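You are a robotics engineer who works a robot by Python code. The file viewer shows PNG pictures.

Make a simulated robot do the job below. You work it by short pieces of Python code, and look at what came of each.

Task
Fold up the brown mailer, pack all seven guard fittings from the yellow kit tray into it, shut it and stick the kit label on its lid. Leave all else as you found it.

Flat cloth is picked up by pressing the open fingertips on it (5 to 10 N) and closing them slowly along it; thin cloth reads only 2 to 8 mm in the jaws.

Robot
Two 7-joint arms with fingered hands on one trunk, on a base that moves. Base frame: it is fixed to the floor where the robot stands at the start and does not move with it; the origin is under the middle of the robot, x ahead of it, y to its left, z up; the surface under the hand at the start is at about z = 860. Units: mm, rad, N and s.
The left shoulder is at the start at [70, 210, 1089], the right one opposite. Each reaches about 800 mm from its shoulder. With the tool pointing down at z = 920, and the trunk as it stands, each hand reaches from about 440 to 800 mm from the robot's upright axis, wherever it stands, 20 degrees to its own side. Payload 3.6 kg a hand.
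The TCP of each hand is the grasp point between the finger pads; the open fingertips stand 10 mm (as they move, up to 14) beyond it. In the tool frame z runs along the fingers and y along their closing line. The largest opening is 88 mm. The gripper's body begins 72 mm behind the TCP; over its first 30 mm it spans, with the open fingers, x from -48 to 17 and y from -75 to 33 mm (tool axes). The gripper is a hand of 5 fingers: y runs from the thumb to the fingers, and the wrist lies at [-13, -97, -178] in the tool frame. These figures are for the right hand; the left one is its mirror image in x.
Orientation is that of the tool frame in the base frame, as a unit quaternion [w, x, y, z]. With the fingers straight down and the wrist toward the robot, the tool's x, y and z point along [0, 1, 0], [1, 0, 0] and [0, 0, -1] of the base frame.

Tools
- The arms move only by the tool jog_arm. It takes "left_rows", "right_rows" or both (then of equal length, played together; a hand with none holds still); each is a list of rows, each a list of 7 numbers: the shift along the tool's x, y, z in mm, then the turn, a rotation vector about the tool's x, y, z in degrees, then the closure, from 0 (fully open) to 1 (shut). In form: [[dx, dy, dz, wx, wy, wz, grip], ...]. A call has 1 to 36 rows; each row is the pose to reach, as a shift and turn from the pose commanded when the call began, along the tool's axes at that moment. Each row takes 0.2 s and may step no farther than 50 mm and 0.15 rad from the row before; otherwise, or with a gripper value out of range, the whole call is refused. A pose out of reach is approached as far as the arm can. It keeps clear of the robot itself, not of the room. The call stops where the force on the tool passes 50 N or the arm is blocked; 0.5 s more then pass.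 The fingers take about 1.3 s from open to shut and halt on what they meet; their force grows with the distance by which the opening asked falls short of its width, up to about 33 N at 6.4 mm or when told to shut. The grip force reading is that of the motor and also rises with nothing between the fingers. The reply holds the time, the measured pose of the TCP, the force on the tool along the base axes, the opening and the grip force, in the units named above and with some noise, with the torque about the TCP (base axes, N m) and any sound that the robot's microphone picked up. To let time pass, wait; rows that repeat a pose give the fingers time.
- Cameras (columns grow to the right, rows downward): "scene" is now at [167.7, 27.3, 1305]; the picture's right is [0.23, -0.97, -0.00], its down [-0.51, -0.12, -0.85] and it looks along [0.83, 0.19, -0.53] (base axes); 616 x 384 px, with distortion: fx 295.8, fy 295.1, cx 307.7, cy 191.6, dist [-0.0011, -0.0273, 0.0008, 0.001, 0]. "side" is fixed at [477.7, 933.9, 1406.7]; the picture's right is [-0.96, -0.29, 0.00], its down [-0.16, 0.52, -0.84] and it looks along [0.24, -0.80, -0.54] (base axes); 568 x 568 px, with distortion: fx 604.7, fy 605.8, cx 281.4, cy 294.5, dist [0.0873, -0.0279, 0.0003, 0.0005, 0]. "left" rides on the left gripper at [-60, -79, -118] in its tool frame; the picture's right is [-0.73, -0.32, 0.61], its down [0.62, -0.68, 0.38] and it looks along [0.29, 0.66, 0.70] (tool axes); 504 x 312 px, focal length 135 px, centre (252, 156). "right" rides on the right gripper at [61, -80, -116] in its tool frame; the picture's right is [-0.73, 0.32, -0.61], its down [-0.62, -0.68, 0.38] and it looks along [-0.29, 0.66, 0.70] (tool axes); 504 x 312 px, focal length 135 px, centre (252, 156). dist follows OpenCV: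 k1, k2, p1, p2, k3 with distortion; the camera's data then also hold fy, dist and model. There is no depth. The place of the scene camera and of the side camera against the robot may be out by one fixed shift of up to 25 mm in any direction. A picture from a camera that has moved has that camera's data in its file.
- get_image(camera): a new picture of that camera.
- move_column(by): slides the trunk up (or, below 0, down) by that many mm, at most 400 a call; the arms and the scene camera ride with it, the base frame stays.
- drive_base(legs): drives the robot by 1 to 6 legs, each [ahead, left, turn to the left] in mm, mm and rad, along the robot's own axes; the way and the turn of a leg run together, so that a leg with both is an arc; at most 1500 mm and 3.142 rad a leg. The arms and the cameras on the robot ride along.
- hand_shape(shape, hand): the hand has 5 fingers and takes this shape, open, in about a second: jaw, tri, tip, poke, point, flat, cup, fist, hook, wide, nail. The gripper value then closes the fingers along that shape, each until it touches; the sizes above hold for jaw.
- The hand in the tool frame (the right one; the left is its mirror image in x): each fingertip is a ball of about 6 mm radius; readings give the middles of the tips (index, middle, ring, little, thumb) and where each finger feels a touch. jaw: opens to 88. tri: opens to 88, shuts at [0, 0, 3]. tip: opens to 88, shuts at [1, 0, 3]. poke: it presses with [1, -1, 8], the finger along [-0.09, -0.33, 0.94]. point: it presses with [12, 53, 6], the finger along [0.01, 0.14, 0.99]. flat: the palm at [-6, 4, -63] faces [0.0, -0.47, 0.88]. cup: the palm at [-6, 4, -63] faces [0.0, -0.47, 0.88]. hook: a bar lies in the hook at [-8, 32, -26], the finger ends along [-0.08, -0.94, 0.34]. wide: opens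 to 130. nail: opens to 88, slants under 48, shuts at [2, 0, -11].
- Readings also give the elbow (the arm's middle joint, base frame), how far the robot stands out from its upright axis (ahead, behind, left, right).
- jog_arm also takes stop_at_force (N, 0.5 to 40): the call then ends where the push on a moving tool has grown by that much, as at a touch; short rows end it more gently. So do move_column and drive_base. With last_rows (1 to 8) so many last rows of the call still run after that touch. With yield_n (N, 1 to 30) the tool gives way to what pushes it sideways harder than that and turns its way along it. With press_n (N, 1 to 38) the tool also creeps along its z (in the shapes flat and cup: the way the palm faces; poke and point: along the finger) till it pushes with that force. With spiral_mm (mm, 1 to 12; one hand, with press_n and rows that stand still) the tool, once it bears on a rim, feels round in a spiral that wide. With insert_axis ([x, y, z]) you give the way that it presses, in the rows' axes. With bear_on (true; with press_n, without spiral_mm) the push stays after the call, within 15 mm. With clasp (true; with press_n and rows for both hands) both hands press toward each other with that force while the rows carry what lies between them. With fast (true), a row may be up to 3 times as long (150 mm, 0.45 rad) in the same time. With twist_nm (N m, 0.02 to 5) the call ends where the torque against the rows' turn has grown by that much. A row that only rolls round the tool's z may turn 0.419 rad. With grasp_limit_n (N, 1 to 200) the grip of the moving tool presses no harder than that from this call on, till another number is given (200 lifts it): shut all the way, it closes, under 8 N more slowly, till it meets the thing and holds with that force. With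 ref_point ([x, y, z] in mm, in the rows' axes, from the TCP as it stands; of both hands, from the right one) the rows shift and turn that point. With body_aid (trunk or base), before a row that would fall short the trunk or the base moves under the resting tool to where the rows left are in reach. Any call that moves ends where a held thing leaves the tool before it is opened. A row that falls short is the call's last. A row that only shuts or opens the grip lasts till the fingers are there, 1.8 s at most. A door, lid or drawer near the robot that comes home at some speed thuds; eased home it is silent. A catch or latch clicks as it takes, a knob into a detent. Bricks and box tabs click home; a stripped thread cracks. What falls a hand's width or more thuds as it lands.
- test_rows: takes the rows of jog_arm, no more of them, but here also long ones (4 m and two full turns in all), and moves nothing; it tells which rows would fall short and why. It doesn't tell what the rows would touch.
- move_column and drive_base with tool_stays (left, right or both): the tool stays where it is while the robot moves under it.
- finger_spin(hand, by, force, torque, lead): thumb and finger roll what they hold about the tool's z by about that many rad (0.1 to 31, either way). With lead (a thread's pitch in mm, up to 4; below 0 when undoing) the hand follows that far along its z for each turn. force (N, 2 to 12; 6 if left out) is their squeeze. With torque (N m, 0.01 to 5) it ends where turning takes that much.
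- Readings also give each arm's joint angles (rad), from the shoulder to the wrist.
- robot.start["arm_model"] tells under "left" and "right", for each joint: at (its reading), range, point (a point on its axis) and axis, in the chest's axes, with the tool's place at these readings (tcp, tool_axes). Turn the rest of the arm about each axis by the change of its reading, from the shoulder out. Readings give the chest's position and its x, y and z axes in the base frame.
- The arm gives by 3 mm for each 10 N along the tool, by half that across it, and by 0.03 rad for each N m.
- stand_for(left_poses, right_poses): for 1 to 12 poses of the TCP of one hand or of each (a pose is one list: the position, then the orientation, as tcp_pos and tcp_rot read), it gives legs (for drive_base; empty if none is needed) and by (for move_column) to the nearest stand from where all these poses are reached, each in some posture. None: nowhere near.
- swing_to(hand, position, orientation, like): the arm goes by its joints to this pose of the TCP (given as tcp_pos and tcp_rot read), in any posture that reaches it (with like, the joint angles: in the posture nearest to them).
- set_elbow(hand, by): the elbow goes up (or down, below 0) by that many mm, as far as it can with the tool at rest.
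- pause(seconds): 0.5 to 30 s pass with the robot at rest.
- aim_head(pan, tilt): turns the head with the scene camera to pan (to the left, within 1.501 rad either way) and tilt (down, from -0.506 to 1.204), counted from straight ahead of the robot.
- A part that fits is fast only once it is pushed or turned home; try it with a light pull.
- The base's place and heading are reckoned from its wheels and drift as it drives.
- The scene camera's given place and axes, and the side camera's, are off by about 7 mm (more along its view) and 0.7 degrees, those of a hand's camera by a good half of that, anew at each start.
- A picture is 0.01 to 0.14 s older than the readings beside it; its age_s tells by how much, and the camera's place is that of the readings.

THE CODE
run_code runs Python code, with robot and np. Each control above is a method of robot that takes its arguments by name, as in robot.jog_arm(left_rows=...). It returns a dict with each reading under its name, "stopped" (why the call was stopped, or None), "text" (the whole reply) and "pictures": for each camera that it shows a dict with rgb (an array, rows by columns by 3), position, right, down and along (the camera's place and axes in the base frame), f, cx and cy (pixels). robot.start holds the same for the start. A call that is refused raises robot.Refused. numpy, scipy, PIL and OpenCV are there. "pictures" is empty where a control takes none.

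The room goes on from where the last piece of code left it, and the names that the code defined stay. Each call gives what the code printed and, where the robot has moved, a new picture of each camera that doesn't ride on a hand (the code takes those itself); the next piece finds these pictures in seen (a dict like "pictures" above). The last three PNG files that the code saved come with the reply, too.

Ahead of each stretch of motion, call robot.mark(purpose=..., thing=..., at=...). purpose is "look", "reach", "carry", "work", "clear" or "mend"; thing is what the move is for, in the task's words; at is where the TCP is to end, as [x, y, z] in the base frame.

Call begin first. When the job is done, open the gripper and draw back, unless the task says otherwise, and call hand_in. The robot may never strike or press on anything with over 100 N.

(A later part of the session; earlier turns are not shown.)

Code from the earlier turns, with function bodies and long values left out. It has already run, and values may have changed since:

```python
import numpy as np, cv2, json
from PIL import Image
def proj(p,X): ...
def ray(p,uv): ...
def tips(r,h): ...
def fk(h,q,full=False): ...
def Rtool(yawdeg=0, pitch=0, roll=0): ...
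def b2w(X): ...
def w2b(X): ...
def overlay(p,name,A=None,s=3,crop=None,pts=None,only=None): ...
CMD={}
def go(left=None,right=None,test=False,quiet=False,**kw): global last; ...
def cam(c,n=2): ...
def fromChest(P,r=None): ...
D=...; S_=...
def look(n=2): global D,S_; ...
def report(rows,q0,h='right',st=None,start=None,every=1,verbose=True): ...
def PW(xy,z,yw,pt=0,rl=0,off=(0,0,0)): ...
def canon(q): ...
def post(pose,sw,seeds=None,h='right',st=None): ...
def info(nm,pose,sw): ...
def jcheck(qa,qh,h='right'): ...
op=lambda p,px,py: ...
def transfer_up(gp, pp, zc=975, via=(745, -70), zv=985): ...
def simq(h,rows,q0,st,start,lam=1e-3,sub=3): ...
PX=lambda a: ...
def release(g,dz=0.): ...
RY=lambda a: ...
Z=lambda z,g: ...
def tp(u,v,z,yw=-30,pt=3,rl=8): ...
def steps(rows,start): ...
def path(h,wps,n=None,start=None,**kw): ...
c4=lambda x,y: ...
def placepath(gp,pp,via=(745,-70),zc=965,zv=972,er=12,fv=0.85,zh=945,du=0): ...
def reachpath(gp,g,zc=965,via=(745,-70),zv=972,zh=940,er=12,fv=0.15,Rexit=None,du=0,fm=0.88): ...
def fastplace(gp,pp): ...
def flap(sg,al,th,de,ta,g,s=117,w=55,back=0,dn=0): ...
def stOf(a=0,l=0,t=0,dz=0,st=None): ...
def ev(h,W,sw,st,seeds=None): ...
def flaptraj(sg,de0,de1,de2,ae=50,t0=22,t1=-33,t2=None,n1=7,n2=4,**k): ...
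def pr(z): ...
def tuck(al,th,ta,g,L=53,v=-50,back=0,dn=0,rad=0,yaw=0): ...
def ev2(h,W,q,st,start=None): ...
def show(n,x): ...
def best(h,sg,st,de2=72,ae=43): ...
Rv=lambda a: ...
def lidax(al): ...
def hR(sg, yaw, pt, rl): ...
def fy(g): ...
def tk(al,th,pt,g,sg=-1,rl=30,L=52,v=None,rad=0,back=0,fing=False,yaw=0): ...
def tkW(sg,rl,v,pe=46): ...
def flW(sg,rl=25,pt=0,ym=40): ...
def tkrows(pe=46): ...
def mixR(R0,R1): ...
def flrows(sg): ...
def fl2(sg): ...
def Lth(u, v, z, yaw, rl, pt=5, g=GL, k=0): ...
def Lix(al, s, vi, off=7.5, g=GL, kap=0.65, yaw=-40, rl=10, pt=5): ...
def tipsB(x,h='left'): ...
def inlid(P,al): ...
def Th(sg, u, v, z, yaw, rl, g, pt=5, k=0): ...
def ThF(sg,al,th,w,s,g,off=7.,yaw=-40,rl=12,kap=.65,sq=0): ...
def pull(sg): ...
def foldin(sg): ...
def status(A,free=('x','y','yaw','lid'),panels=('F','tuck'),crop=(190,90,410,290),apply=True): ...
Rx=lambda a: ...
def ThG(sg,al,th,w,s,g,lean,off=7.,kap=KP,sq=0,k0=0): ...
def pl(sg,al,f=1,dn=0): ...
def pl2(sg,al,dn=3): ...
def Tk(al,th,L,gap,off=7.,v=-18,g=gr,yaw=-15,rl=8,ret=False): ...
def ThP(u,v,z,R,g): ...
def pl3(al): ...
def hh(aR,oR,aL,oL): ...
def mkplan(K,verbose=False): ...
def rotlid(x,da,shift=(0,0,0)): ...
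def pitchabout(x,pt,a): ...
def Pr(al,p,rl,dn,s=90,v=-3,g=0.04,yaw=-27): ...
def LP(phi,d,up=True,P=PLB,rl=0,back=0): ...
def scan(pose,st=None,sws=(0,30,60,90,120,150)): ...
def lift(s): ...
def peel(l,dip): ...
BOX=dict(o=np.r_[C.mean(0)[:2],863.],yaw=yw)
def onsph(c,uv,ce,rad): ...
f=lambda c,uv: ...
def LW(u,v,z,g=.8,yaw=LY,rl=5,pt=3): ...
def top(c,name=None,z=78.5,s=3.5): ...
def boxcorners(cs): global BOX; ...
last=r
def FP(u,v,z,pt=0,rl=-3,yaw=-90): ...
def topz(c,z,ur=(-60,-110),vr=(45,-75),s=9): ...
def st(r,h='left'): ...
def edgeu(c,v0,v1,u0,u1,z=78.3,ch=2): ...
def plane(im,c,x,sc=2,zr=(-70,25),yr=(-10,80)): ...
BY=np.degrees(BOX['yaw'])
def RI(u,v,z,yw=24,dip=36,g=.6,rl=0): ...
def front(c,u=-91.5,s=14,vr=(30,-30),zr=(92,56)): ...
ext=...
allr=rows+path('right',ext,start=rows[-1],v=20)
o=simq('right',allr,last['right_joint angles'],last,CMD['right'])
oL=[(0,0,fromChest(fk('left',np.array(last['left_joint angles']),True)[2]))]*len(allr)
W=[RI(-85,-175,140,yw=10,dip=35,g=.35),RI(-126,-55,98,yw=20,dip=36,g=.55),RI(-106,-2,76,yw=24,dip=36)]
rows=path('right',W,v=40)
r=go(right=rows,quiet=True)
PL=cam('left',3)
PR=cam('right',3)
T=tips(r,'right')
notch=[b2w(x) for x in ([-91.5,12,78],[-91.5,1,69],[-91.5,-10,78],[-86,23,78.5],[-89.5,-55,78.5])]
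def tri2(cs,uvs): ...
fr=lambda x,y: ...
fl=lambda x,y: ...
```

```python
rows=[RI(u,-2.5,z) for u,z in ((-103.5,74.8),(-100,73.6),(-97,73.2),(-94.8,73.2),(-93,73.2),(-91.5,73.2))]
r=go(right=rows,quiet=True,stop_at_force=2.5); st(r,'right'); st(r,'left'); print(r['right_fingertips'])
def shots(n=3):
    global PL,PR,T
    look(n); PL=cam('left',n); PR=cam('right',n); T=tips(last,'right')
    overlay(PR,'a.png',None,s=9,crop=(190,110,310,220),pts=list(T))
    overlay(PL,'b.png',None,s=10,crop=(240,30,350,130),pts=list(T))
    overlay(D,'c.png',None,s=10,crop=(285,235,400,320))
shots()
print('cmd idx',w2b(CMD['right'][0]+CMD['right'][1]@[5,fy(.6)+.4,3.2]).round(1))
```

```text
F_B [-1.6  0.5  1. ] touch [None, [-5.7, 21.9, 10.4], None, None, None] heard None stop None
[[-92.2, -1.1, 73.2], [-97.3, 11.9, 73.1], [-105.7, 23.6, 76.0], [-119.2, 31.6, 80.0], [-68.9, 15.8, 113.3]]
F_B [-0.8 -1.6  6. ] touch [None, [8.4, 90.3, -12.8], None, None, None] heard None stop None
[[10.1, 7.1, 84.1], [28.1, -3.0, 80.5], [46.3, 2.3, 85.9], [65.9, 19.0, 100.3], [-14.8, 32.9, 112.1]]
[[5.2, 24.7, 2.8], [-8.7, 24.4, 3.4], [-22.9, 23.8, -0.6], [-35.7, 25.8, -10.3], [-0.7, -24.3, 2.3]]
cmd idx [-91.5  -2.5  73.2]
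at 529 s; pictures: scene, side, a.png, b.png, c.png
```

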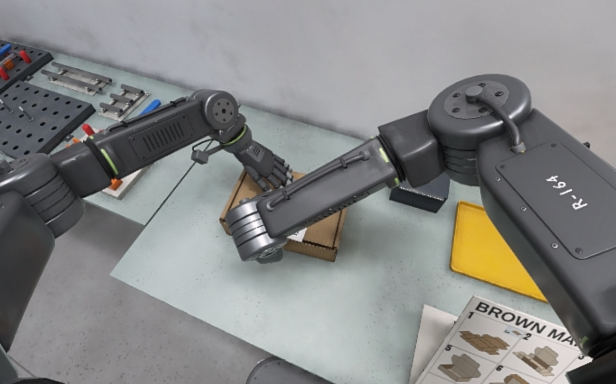

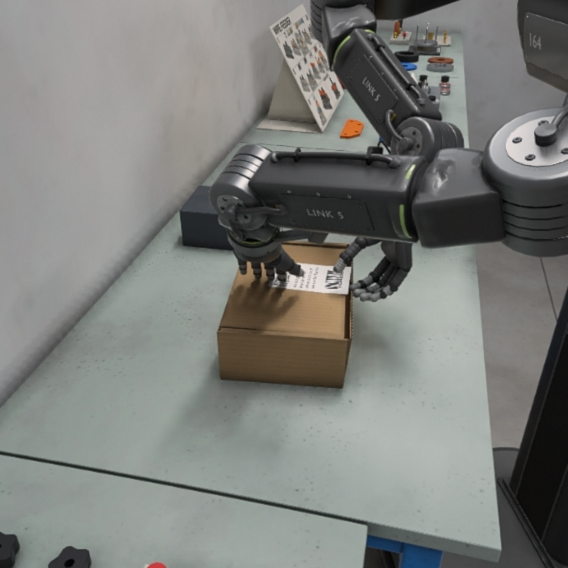

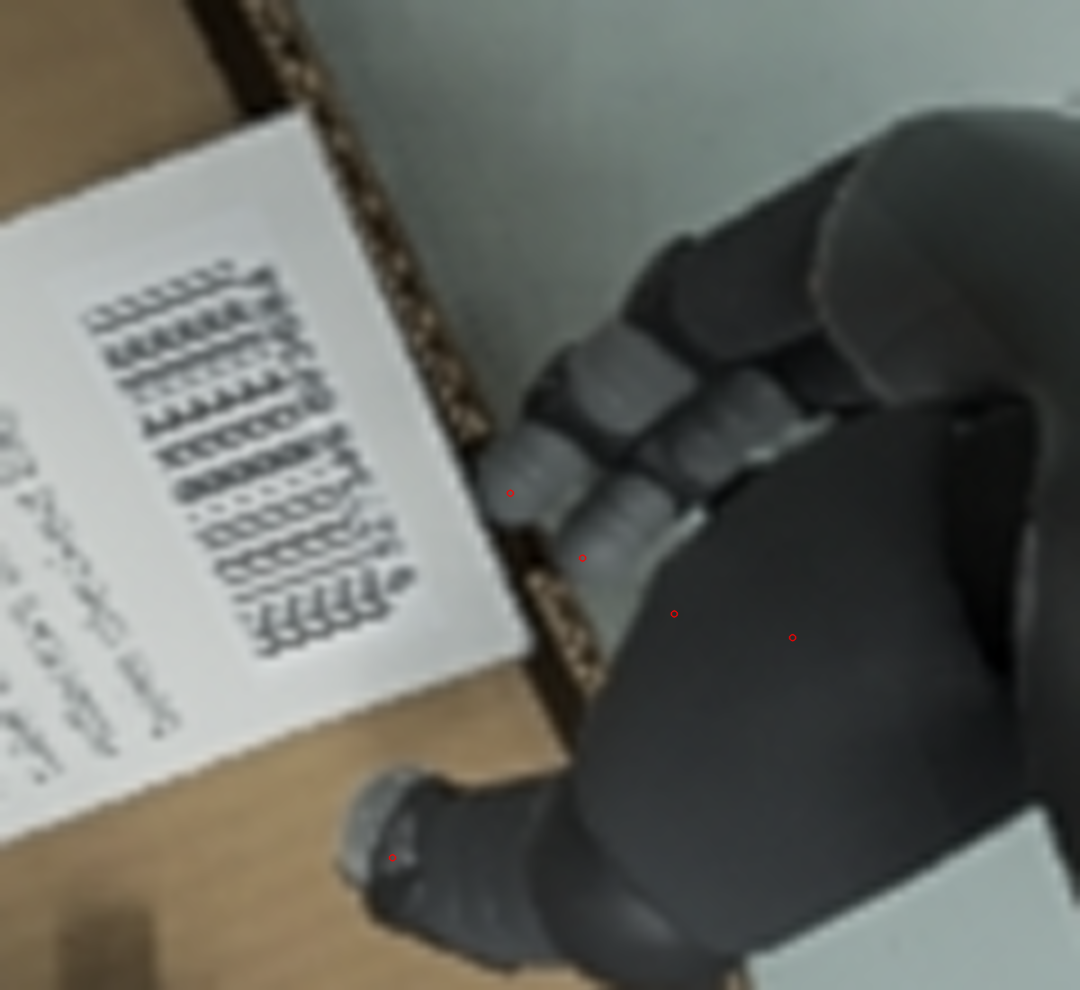

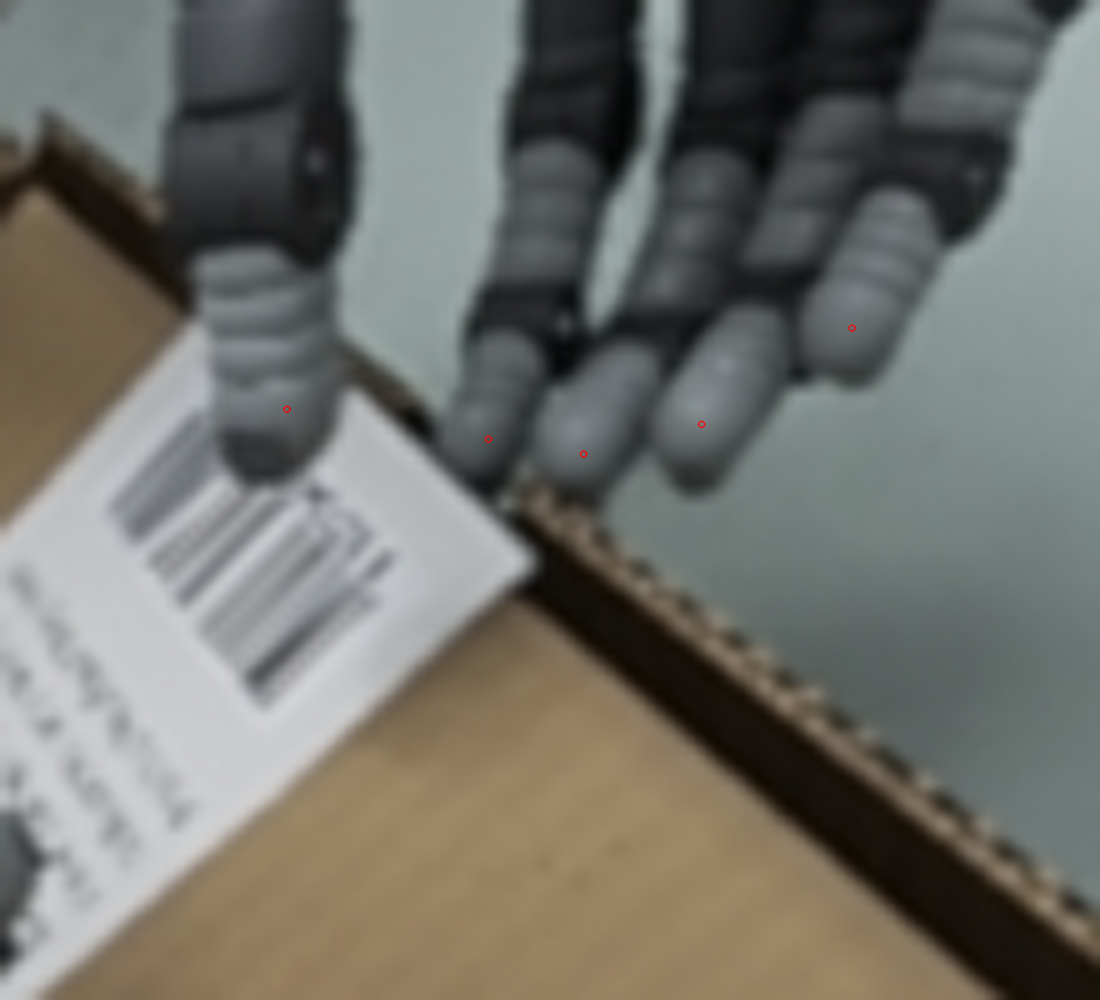

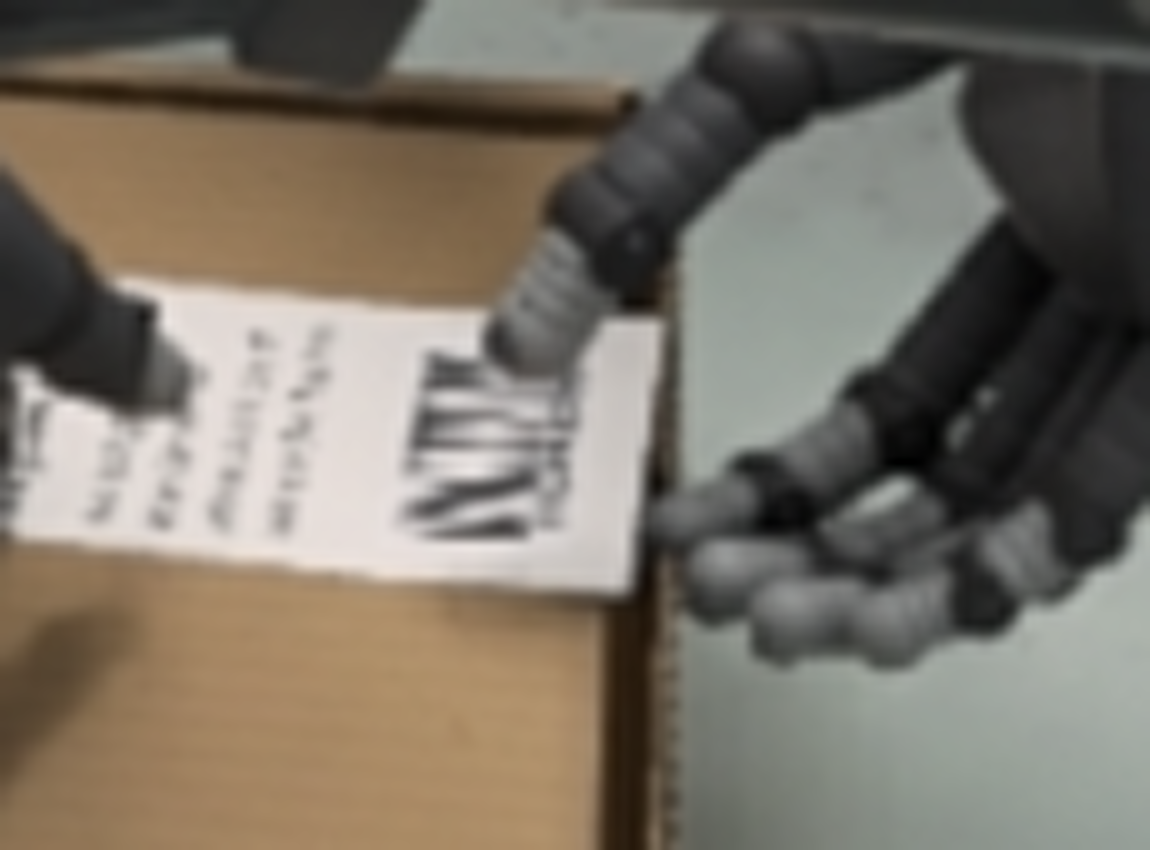

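```python
rows=[RI(-90.7,-2.1,73.2,yw=28.5),RI(-89.7,-1.5,73.3,yw=34.5),RI(-89,-1,74,yw=39),RI(-89,-1,76.5,yw=40)]
report(rows,last['right_joint angles'],verbose=False)
r=go(right=rows,quiet=True,stop_at_force=4); st(r,'right'); st(r,'left'); print(r['right_fingertips'])
shots()
print('cmd idx',w2b(CMD['right'][0]+CMD['right'][1]@[5,fy(.6)+.4,3.2]).round(1))
```

```text
=> emax 0.0 card 157 lid 13 wall 3 disp 247 dqmax 0.09 margin 0.25 d 408-417 sw_end 105 [ 1.45  0.04 -2.12  1.84  0.94 -1.07 -1.52]
F_B [-0.9  0.6  0.2] touch [None, [-7.1, 22.8, 11.5], None, None, None] heard None stop None
[[-89.8, 0.5, 77.1], [-98.3, 11.6, 77.0], [-109.6, 20.6, 79.8], [-124.8, 24.6, 83.8], [-72.1, 23.1, 117.2]]
F_B [ 0.  -0.5  7.5] touch [None, [9.0, 90.0, -11.6], None, None, None] heard None stop None
[[10.6, 6.5, 84.8], [28.5, -3.1, 80.9], [46.6, 2.2, 86.2], [66.2, 18.9, 100.6], [-14.5, 32.7, 112.4]]
[[5.2, 24.7, 2.8], [-8.7, 24.4, 3.4], [-22.9, 23.8, -0.6], [-35.7, 25.8, -10.3], [-0.7, -24.3, 2.3]]
cmd idx [-89.   -1.   76.5]
at 530 s; pictures: scene, side, a.png, b.png, c.png
```

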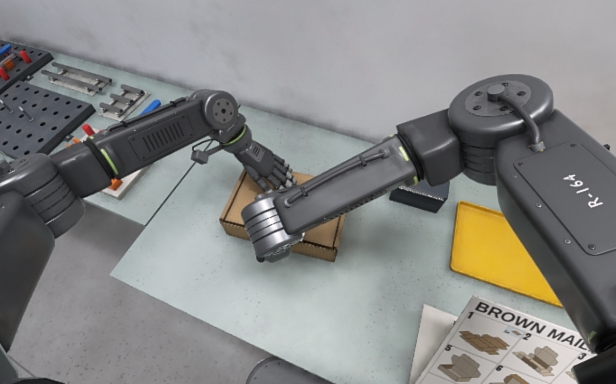

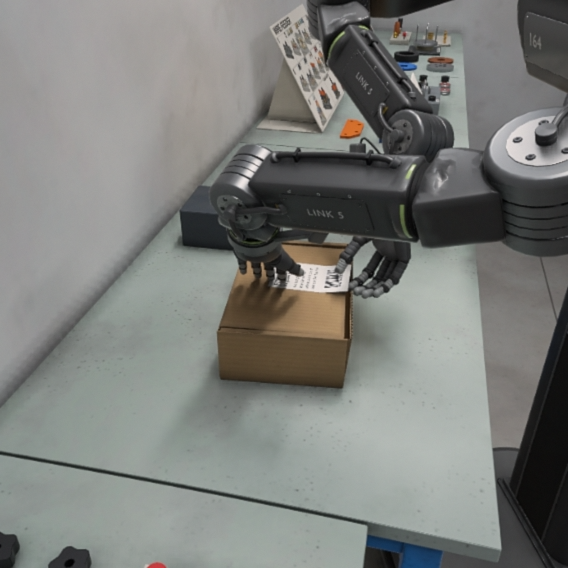

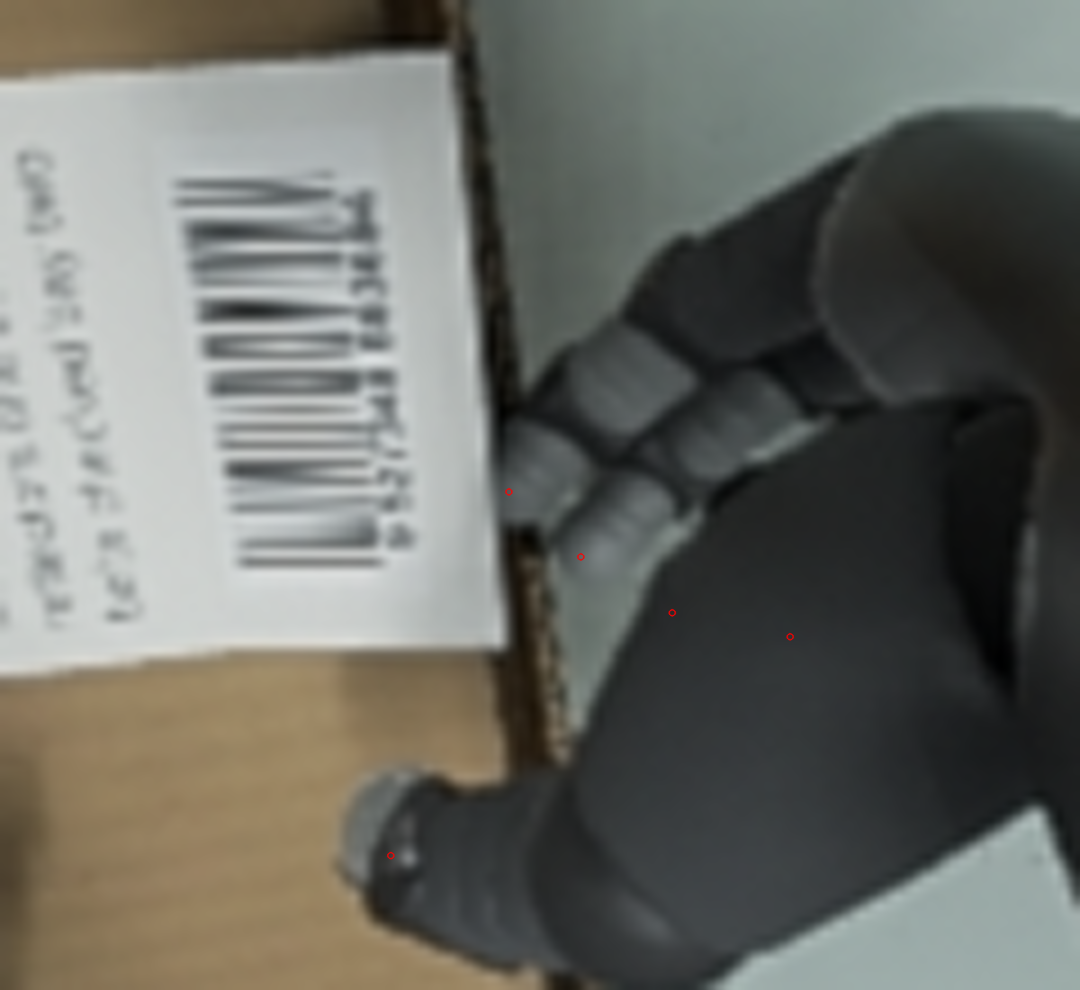

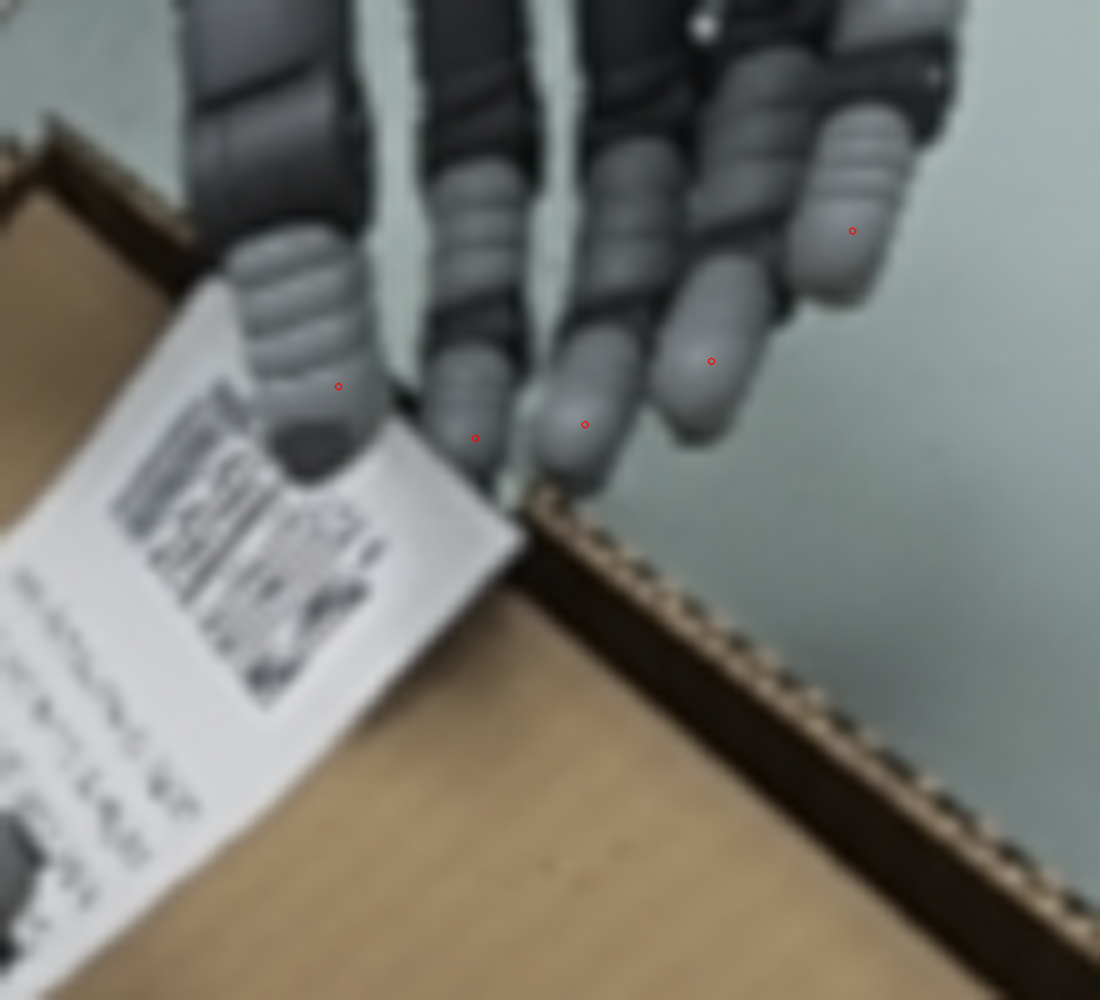

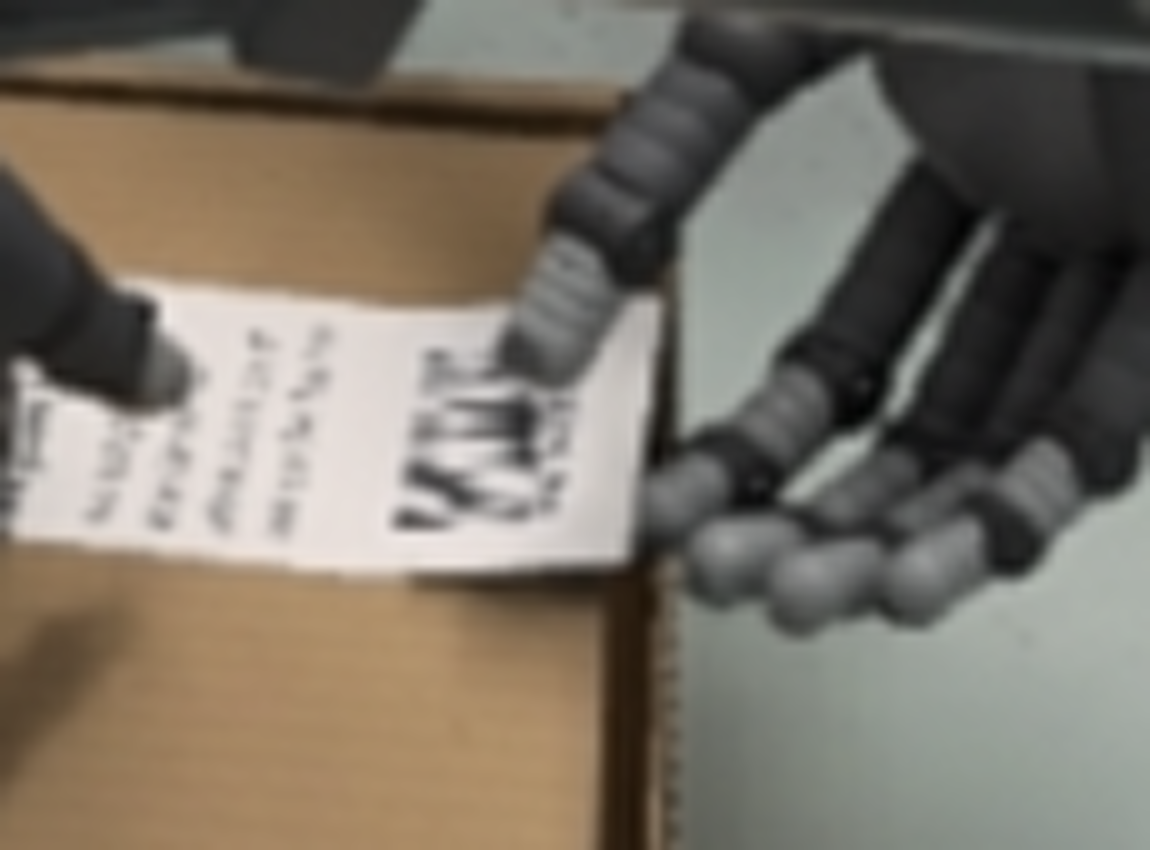

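```python
def midz(rl):
    p,R,g=RI(-88,-1,80,yw=42,rl=rl); return w2b(p+R@[-8.7,24.4,3.4])
print(midz(8).round(1),midz(-8).round(1))
sg=1 if midz(8)[2]>midz(-8)[2] else -1
rows=[RI(-88.6,-1,78.2,yw=42,rl=5*sg),RI(-87.6,-1,80.3,yw=42,rl=8*sg),RI(-85.3,-1,82.5,yw=40,rl=7*sg),RI(-82,-1,84.2,yw=35,rl=3*sg),RI(-78.5,-1.5,85.2,yw=28,rl=0),RI(-76,-2,85.8,yw=22,rl=0)]
report(rows,last['right_joint angles'],verbose=False); print(steps(rows,CMD['right']))
r=go(right=rows,quiet=True,stop_at_force=4); st(r,'right'); st(r,'left'); print(r['right_fingertips'])
shots()
print('cmd idx',w2b(CMD['right'][0]+CMD['right'][1]@[5,fy(.6)+.4,3.2]).round(1))
```

```text
[-97.1   9.   77.7] [-97.2   9.1  81.5]
=> emax 0.0 card 149 lid 7 wall 4 disp 226 dqmax 0.10 margin 0.18 d 399-424 sw_end 99 [ 1.39  0.03 -2.02  1.77  0.97 -1.23 -1.33]
(np.float64(4.208461691055087), 0.13290748378342673)
F_B [ 0.9 -0.5 -0.2] touch None heard None stop None
[[-75.2, -0.1, 85.9], [-79.9, 13.0, 85.8], [-87.9, 25.1, 88.6], [-101.1, 33.5, 92.7], [-51.4, 15.9, 126.0]]
F_B [ 0.  -1.5  6. ] touch [None, [9.0, 89.4, -12.9], None, None, None] heard None stop None
[[11.9, 7.5, 84.3], [28.5, -2.9, 80.5], [46.6, 2.4, 85.9], [66.2, 19.1, 100.3], [-14.5, 32.8, 112.1]]
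[[5.2, 24.7, 2.8], [-8.7, 24.4, 3.4], [-22.9, 23.8, -0.6], [-35.7, 25.8, -10.3], [-0.7, -24.3, 2.3]]
cmd idx [-76.   -2.   85.8]
at 532 s; pictures: scene, side, a.png, b.png, c.png
```

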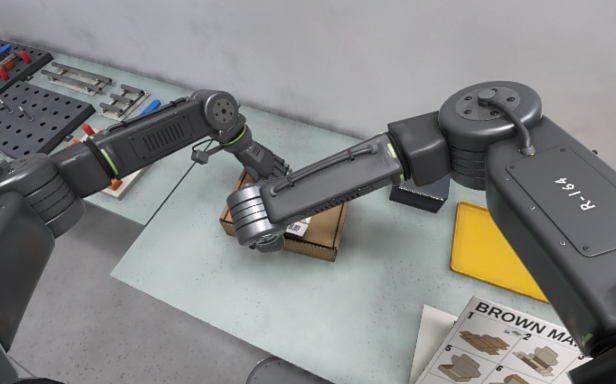

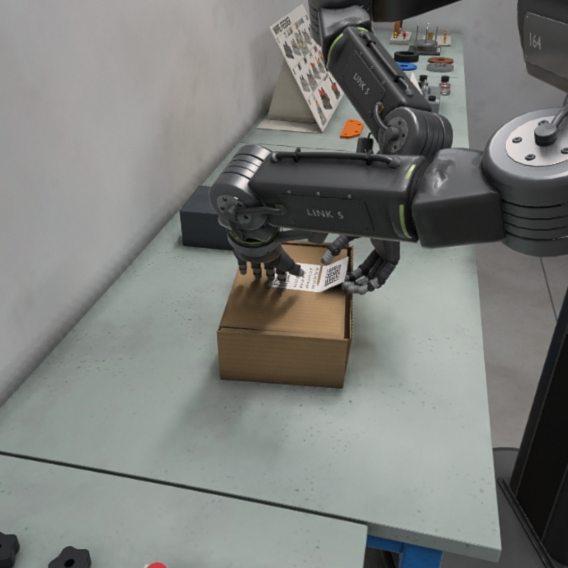

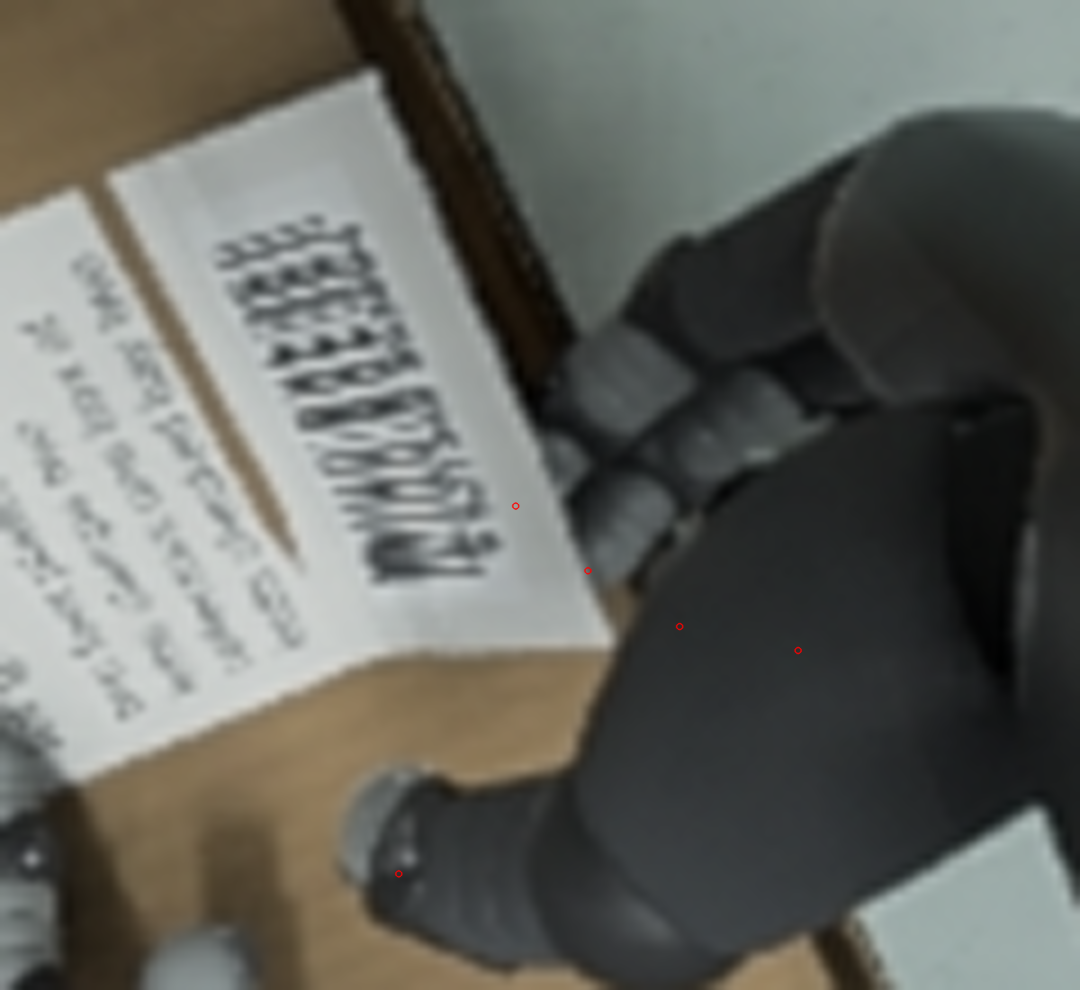

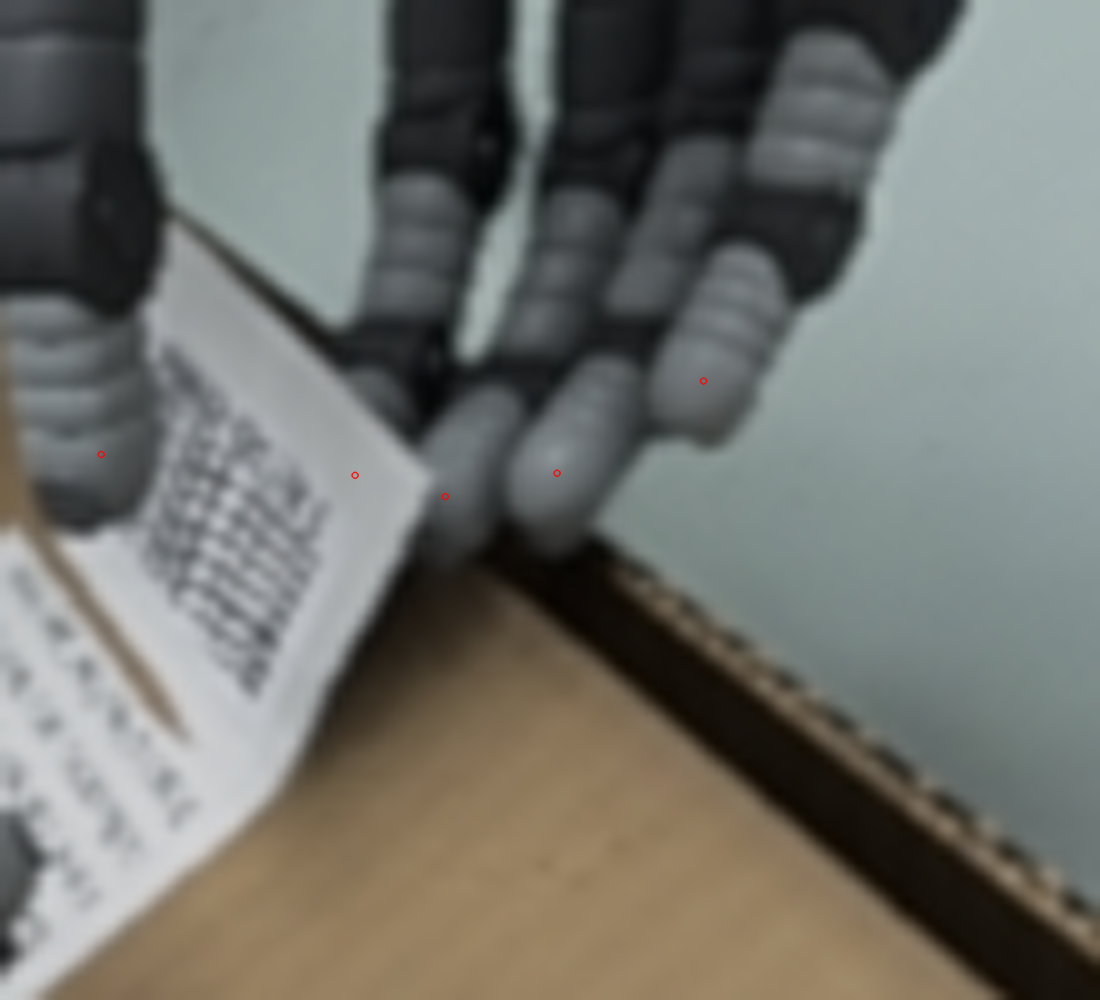

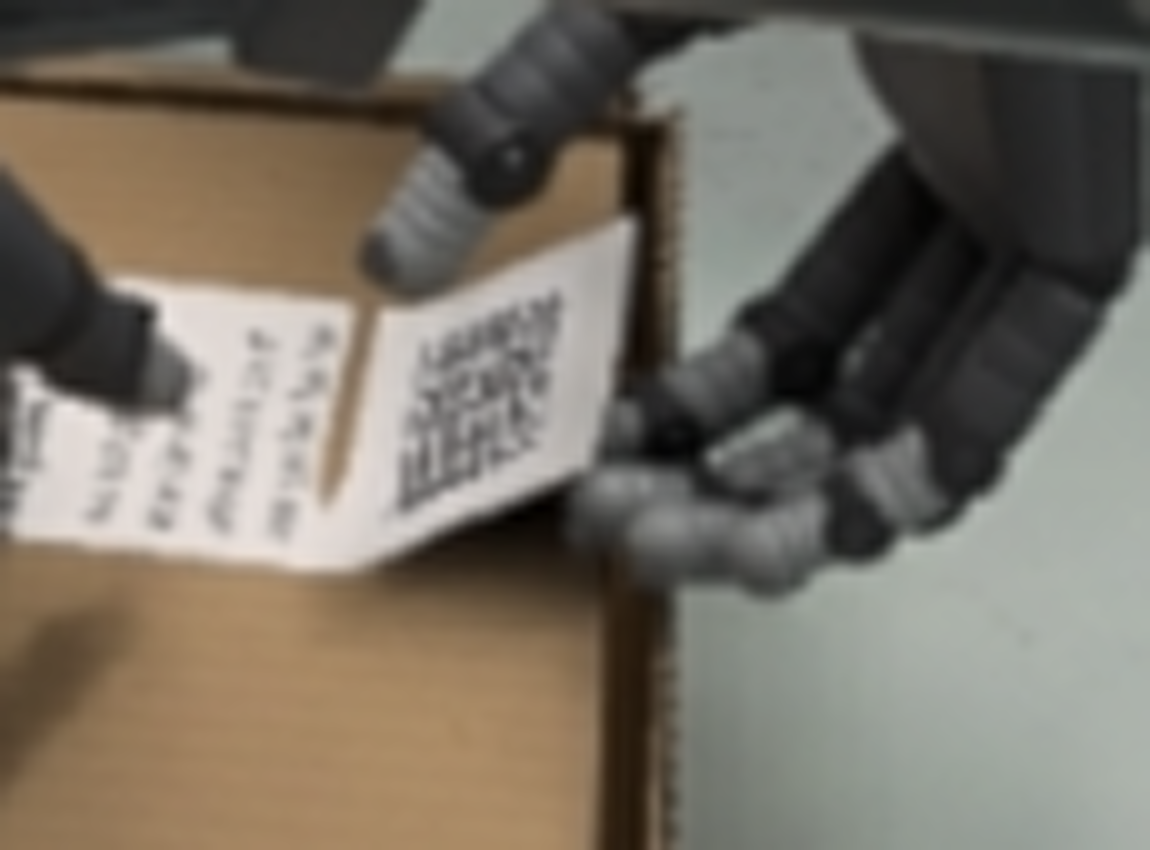

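```python
rR=[RI(-75.6,-4.5,86.8,yw=19.5,dip=36.3,g=.6),RI(-74.6,-10,88.8,yw=14.5,dip=37,g=.64),RI(-73.3,-16,91,yw=9,dip=38,g=.7),RI(-72,-20,92.8,yw=5,dip=38.7,g=.78),RI(-71.3,-21.5,93.8,yw=3,dip=39,g=.86),RI(-71,-21.5,94.2,yw=3,dip=39,g=.93),RI(-71,-21.5,94.2,yw=3,dip=39,g=1.)]
rR+= [rR[-1]]*2
p0,R0=CMD['left']
rL=[(p0+[0,0,5],R0,0.)]+[FP(u,v,z,pt=-14,rl=0) for u,v,z in ((29,8,89),(26,28,91),(23,50,90),(21,62,86),(20,64,82),(20,64,79.5),(20,64,78),(20,64,77.5))]
q=report(rR,last['right_joint angles'],verbose=False); report(rL,last['left_joint angles'],h='left',verbose=False)
print(steps(rR,CMD['right']),steps(rL,CMD['left']))
ext=[RI(-45,-21,140,yw=3,dip=48,g=1),RI(-35,-18,165,yw=3,dip=40,g=1),RI(-30,-12,160,yw=3,dip=26,g=1),RI(-45,-12,99,yw=3,dip=30,g=1)]
er=path('right',ext,start=rR[-1],v=20); report(er,q,start=rR[-1][:2],verbose=False)
r=go(right=rR+er[:20],left=rL,test=True)
```

```text
=> emax 0.0 card 150 lid 8 wall 7 disp 240 dqmax 0.07 margin 0.12 d 424-431 sw_end 103 [ 1.43 -0.   -2.05  1.74  1.1  -1.25 -1.03]
=> emax 0.0 card 385 lid -8 wall 15 disp 239 dqmax 0.05 margin 0.18 d 511-519 sw_end 87 [ 1.14  0.65 -1.49  1.25  1.71 -1.17 -1.34]
(np.float64(7.156423154492213), 0.09756567233726682) (np.float64(22.226110770892905), 0.021505575026645525)
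=> emax 0.0 card 165 lid 9 wall 3 disp 237 dqmax 0.10 margin 0.15 d 420-440 sw_end 114 [ 1.53 -0.11 -2.19  1.69  1.06 -1.19 -0.9 ]
every row is in reach
left fingertips at the last pose, as now bent (base frame): [[656.0, 295.0, 945.0], [676.0, 288.0, 941.0], [692.0, 297.0, 947.0], [708.0, 316.0, 962.0], [627.0, 313.0, 975.0]]
right fingertips at the last pose, as now bent (base frame): [[619.0, 203.0, 947.0], [616.0, 217.0, 947.0], [610.0, 230.0, 949.0], [597.0, 240.0, 952.0], [640.0, 214.0, 989.0]]
at 532 s; pictures: scene, side
```

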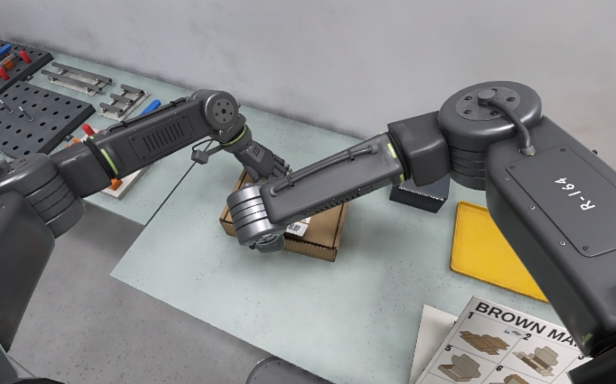

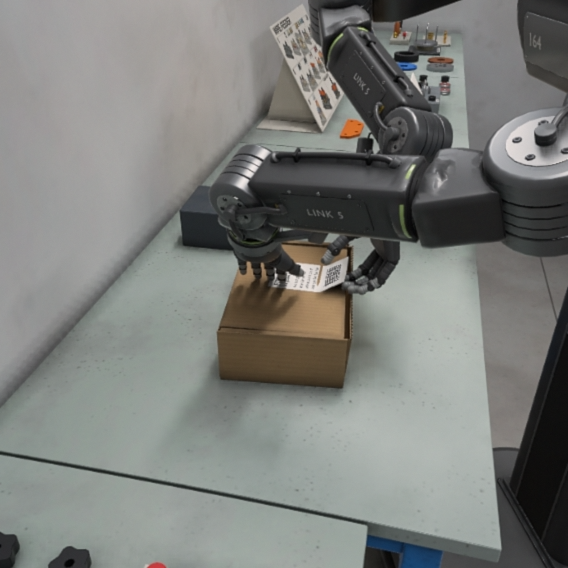

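```python
robot.mark(purpose="mend", thing="kit label", at=[float(v) for v in rR[-1][0]])
r=go(right=rR,left=rL,quiet=True); st(r,'right'); st(r,'left'); print(r['right_fingertips'],r['right_width'],r['right_grasp_force'])
def shots(n=3):
    global PL,PR,T
    look(n); PL=cam('left',n); PR=cam('right',n); T=tips(last,'right')
    overlay(PR,'a.png',None,s=6,crop=(140,90,320,250),pts=list(T))
    overlay(PL,'b.png',None,s=7,crop=(200,20,360,170),pts=list(T))
    overlay(D,'c.png',None,s=8,crop=(250,220,400,320))
shots()
```

```text
F_B [-1.6 -0.3  0.2] touch [[7.3, -1.0, 4.3], [-9.1, -1.5, 2.5], None, None, [0.9, -1.6, 0.7]] heard None stop None
[[-68.4, -20.8, 96.7], [-69.8, -5.0, 99.0], [-69.1, 9.0, 102.8], [-79.0, 21.8, 107.1], [-64.7, -14.6, 105.8]]
F_B [1.4 0.6 2.6] touch [None, [9.1, 91.7, -13.6], None, None, None] heard None stop None
[[1.3, 72.9, 84.3], [19.0, 59.4, 81.8], [36.1, 67.9, 85.8], [55.6, 84.3, 100.7], [-25.2, 97.2, 112.9]]
[[7.3, 3.2, 3.0], [-8.6, 1.8, 1.2], [-22.5, -2.1, -0.1], [-35.9, 0.4, -9.9], [1.3, -6.4, 0.5]] 0.5 12.7
at 534 s; pictures: scene, side, a.png, b.png, c.png
```

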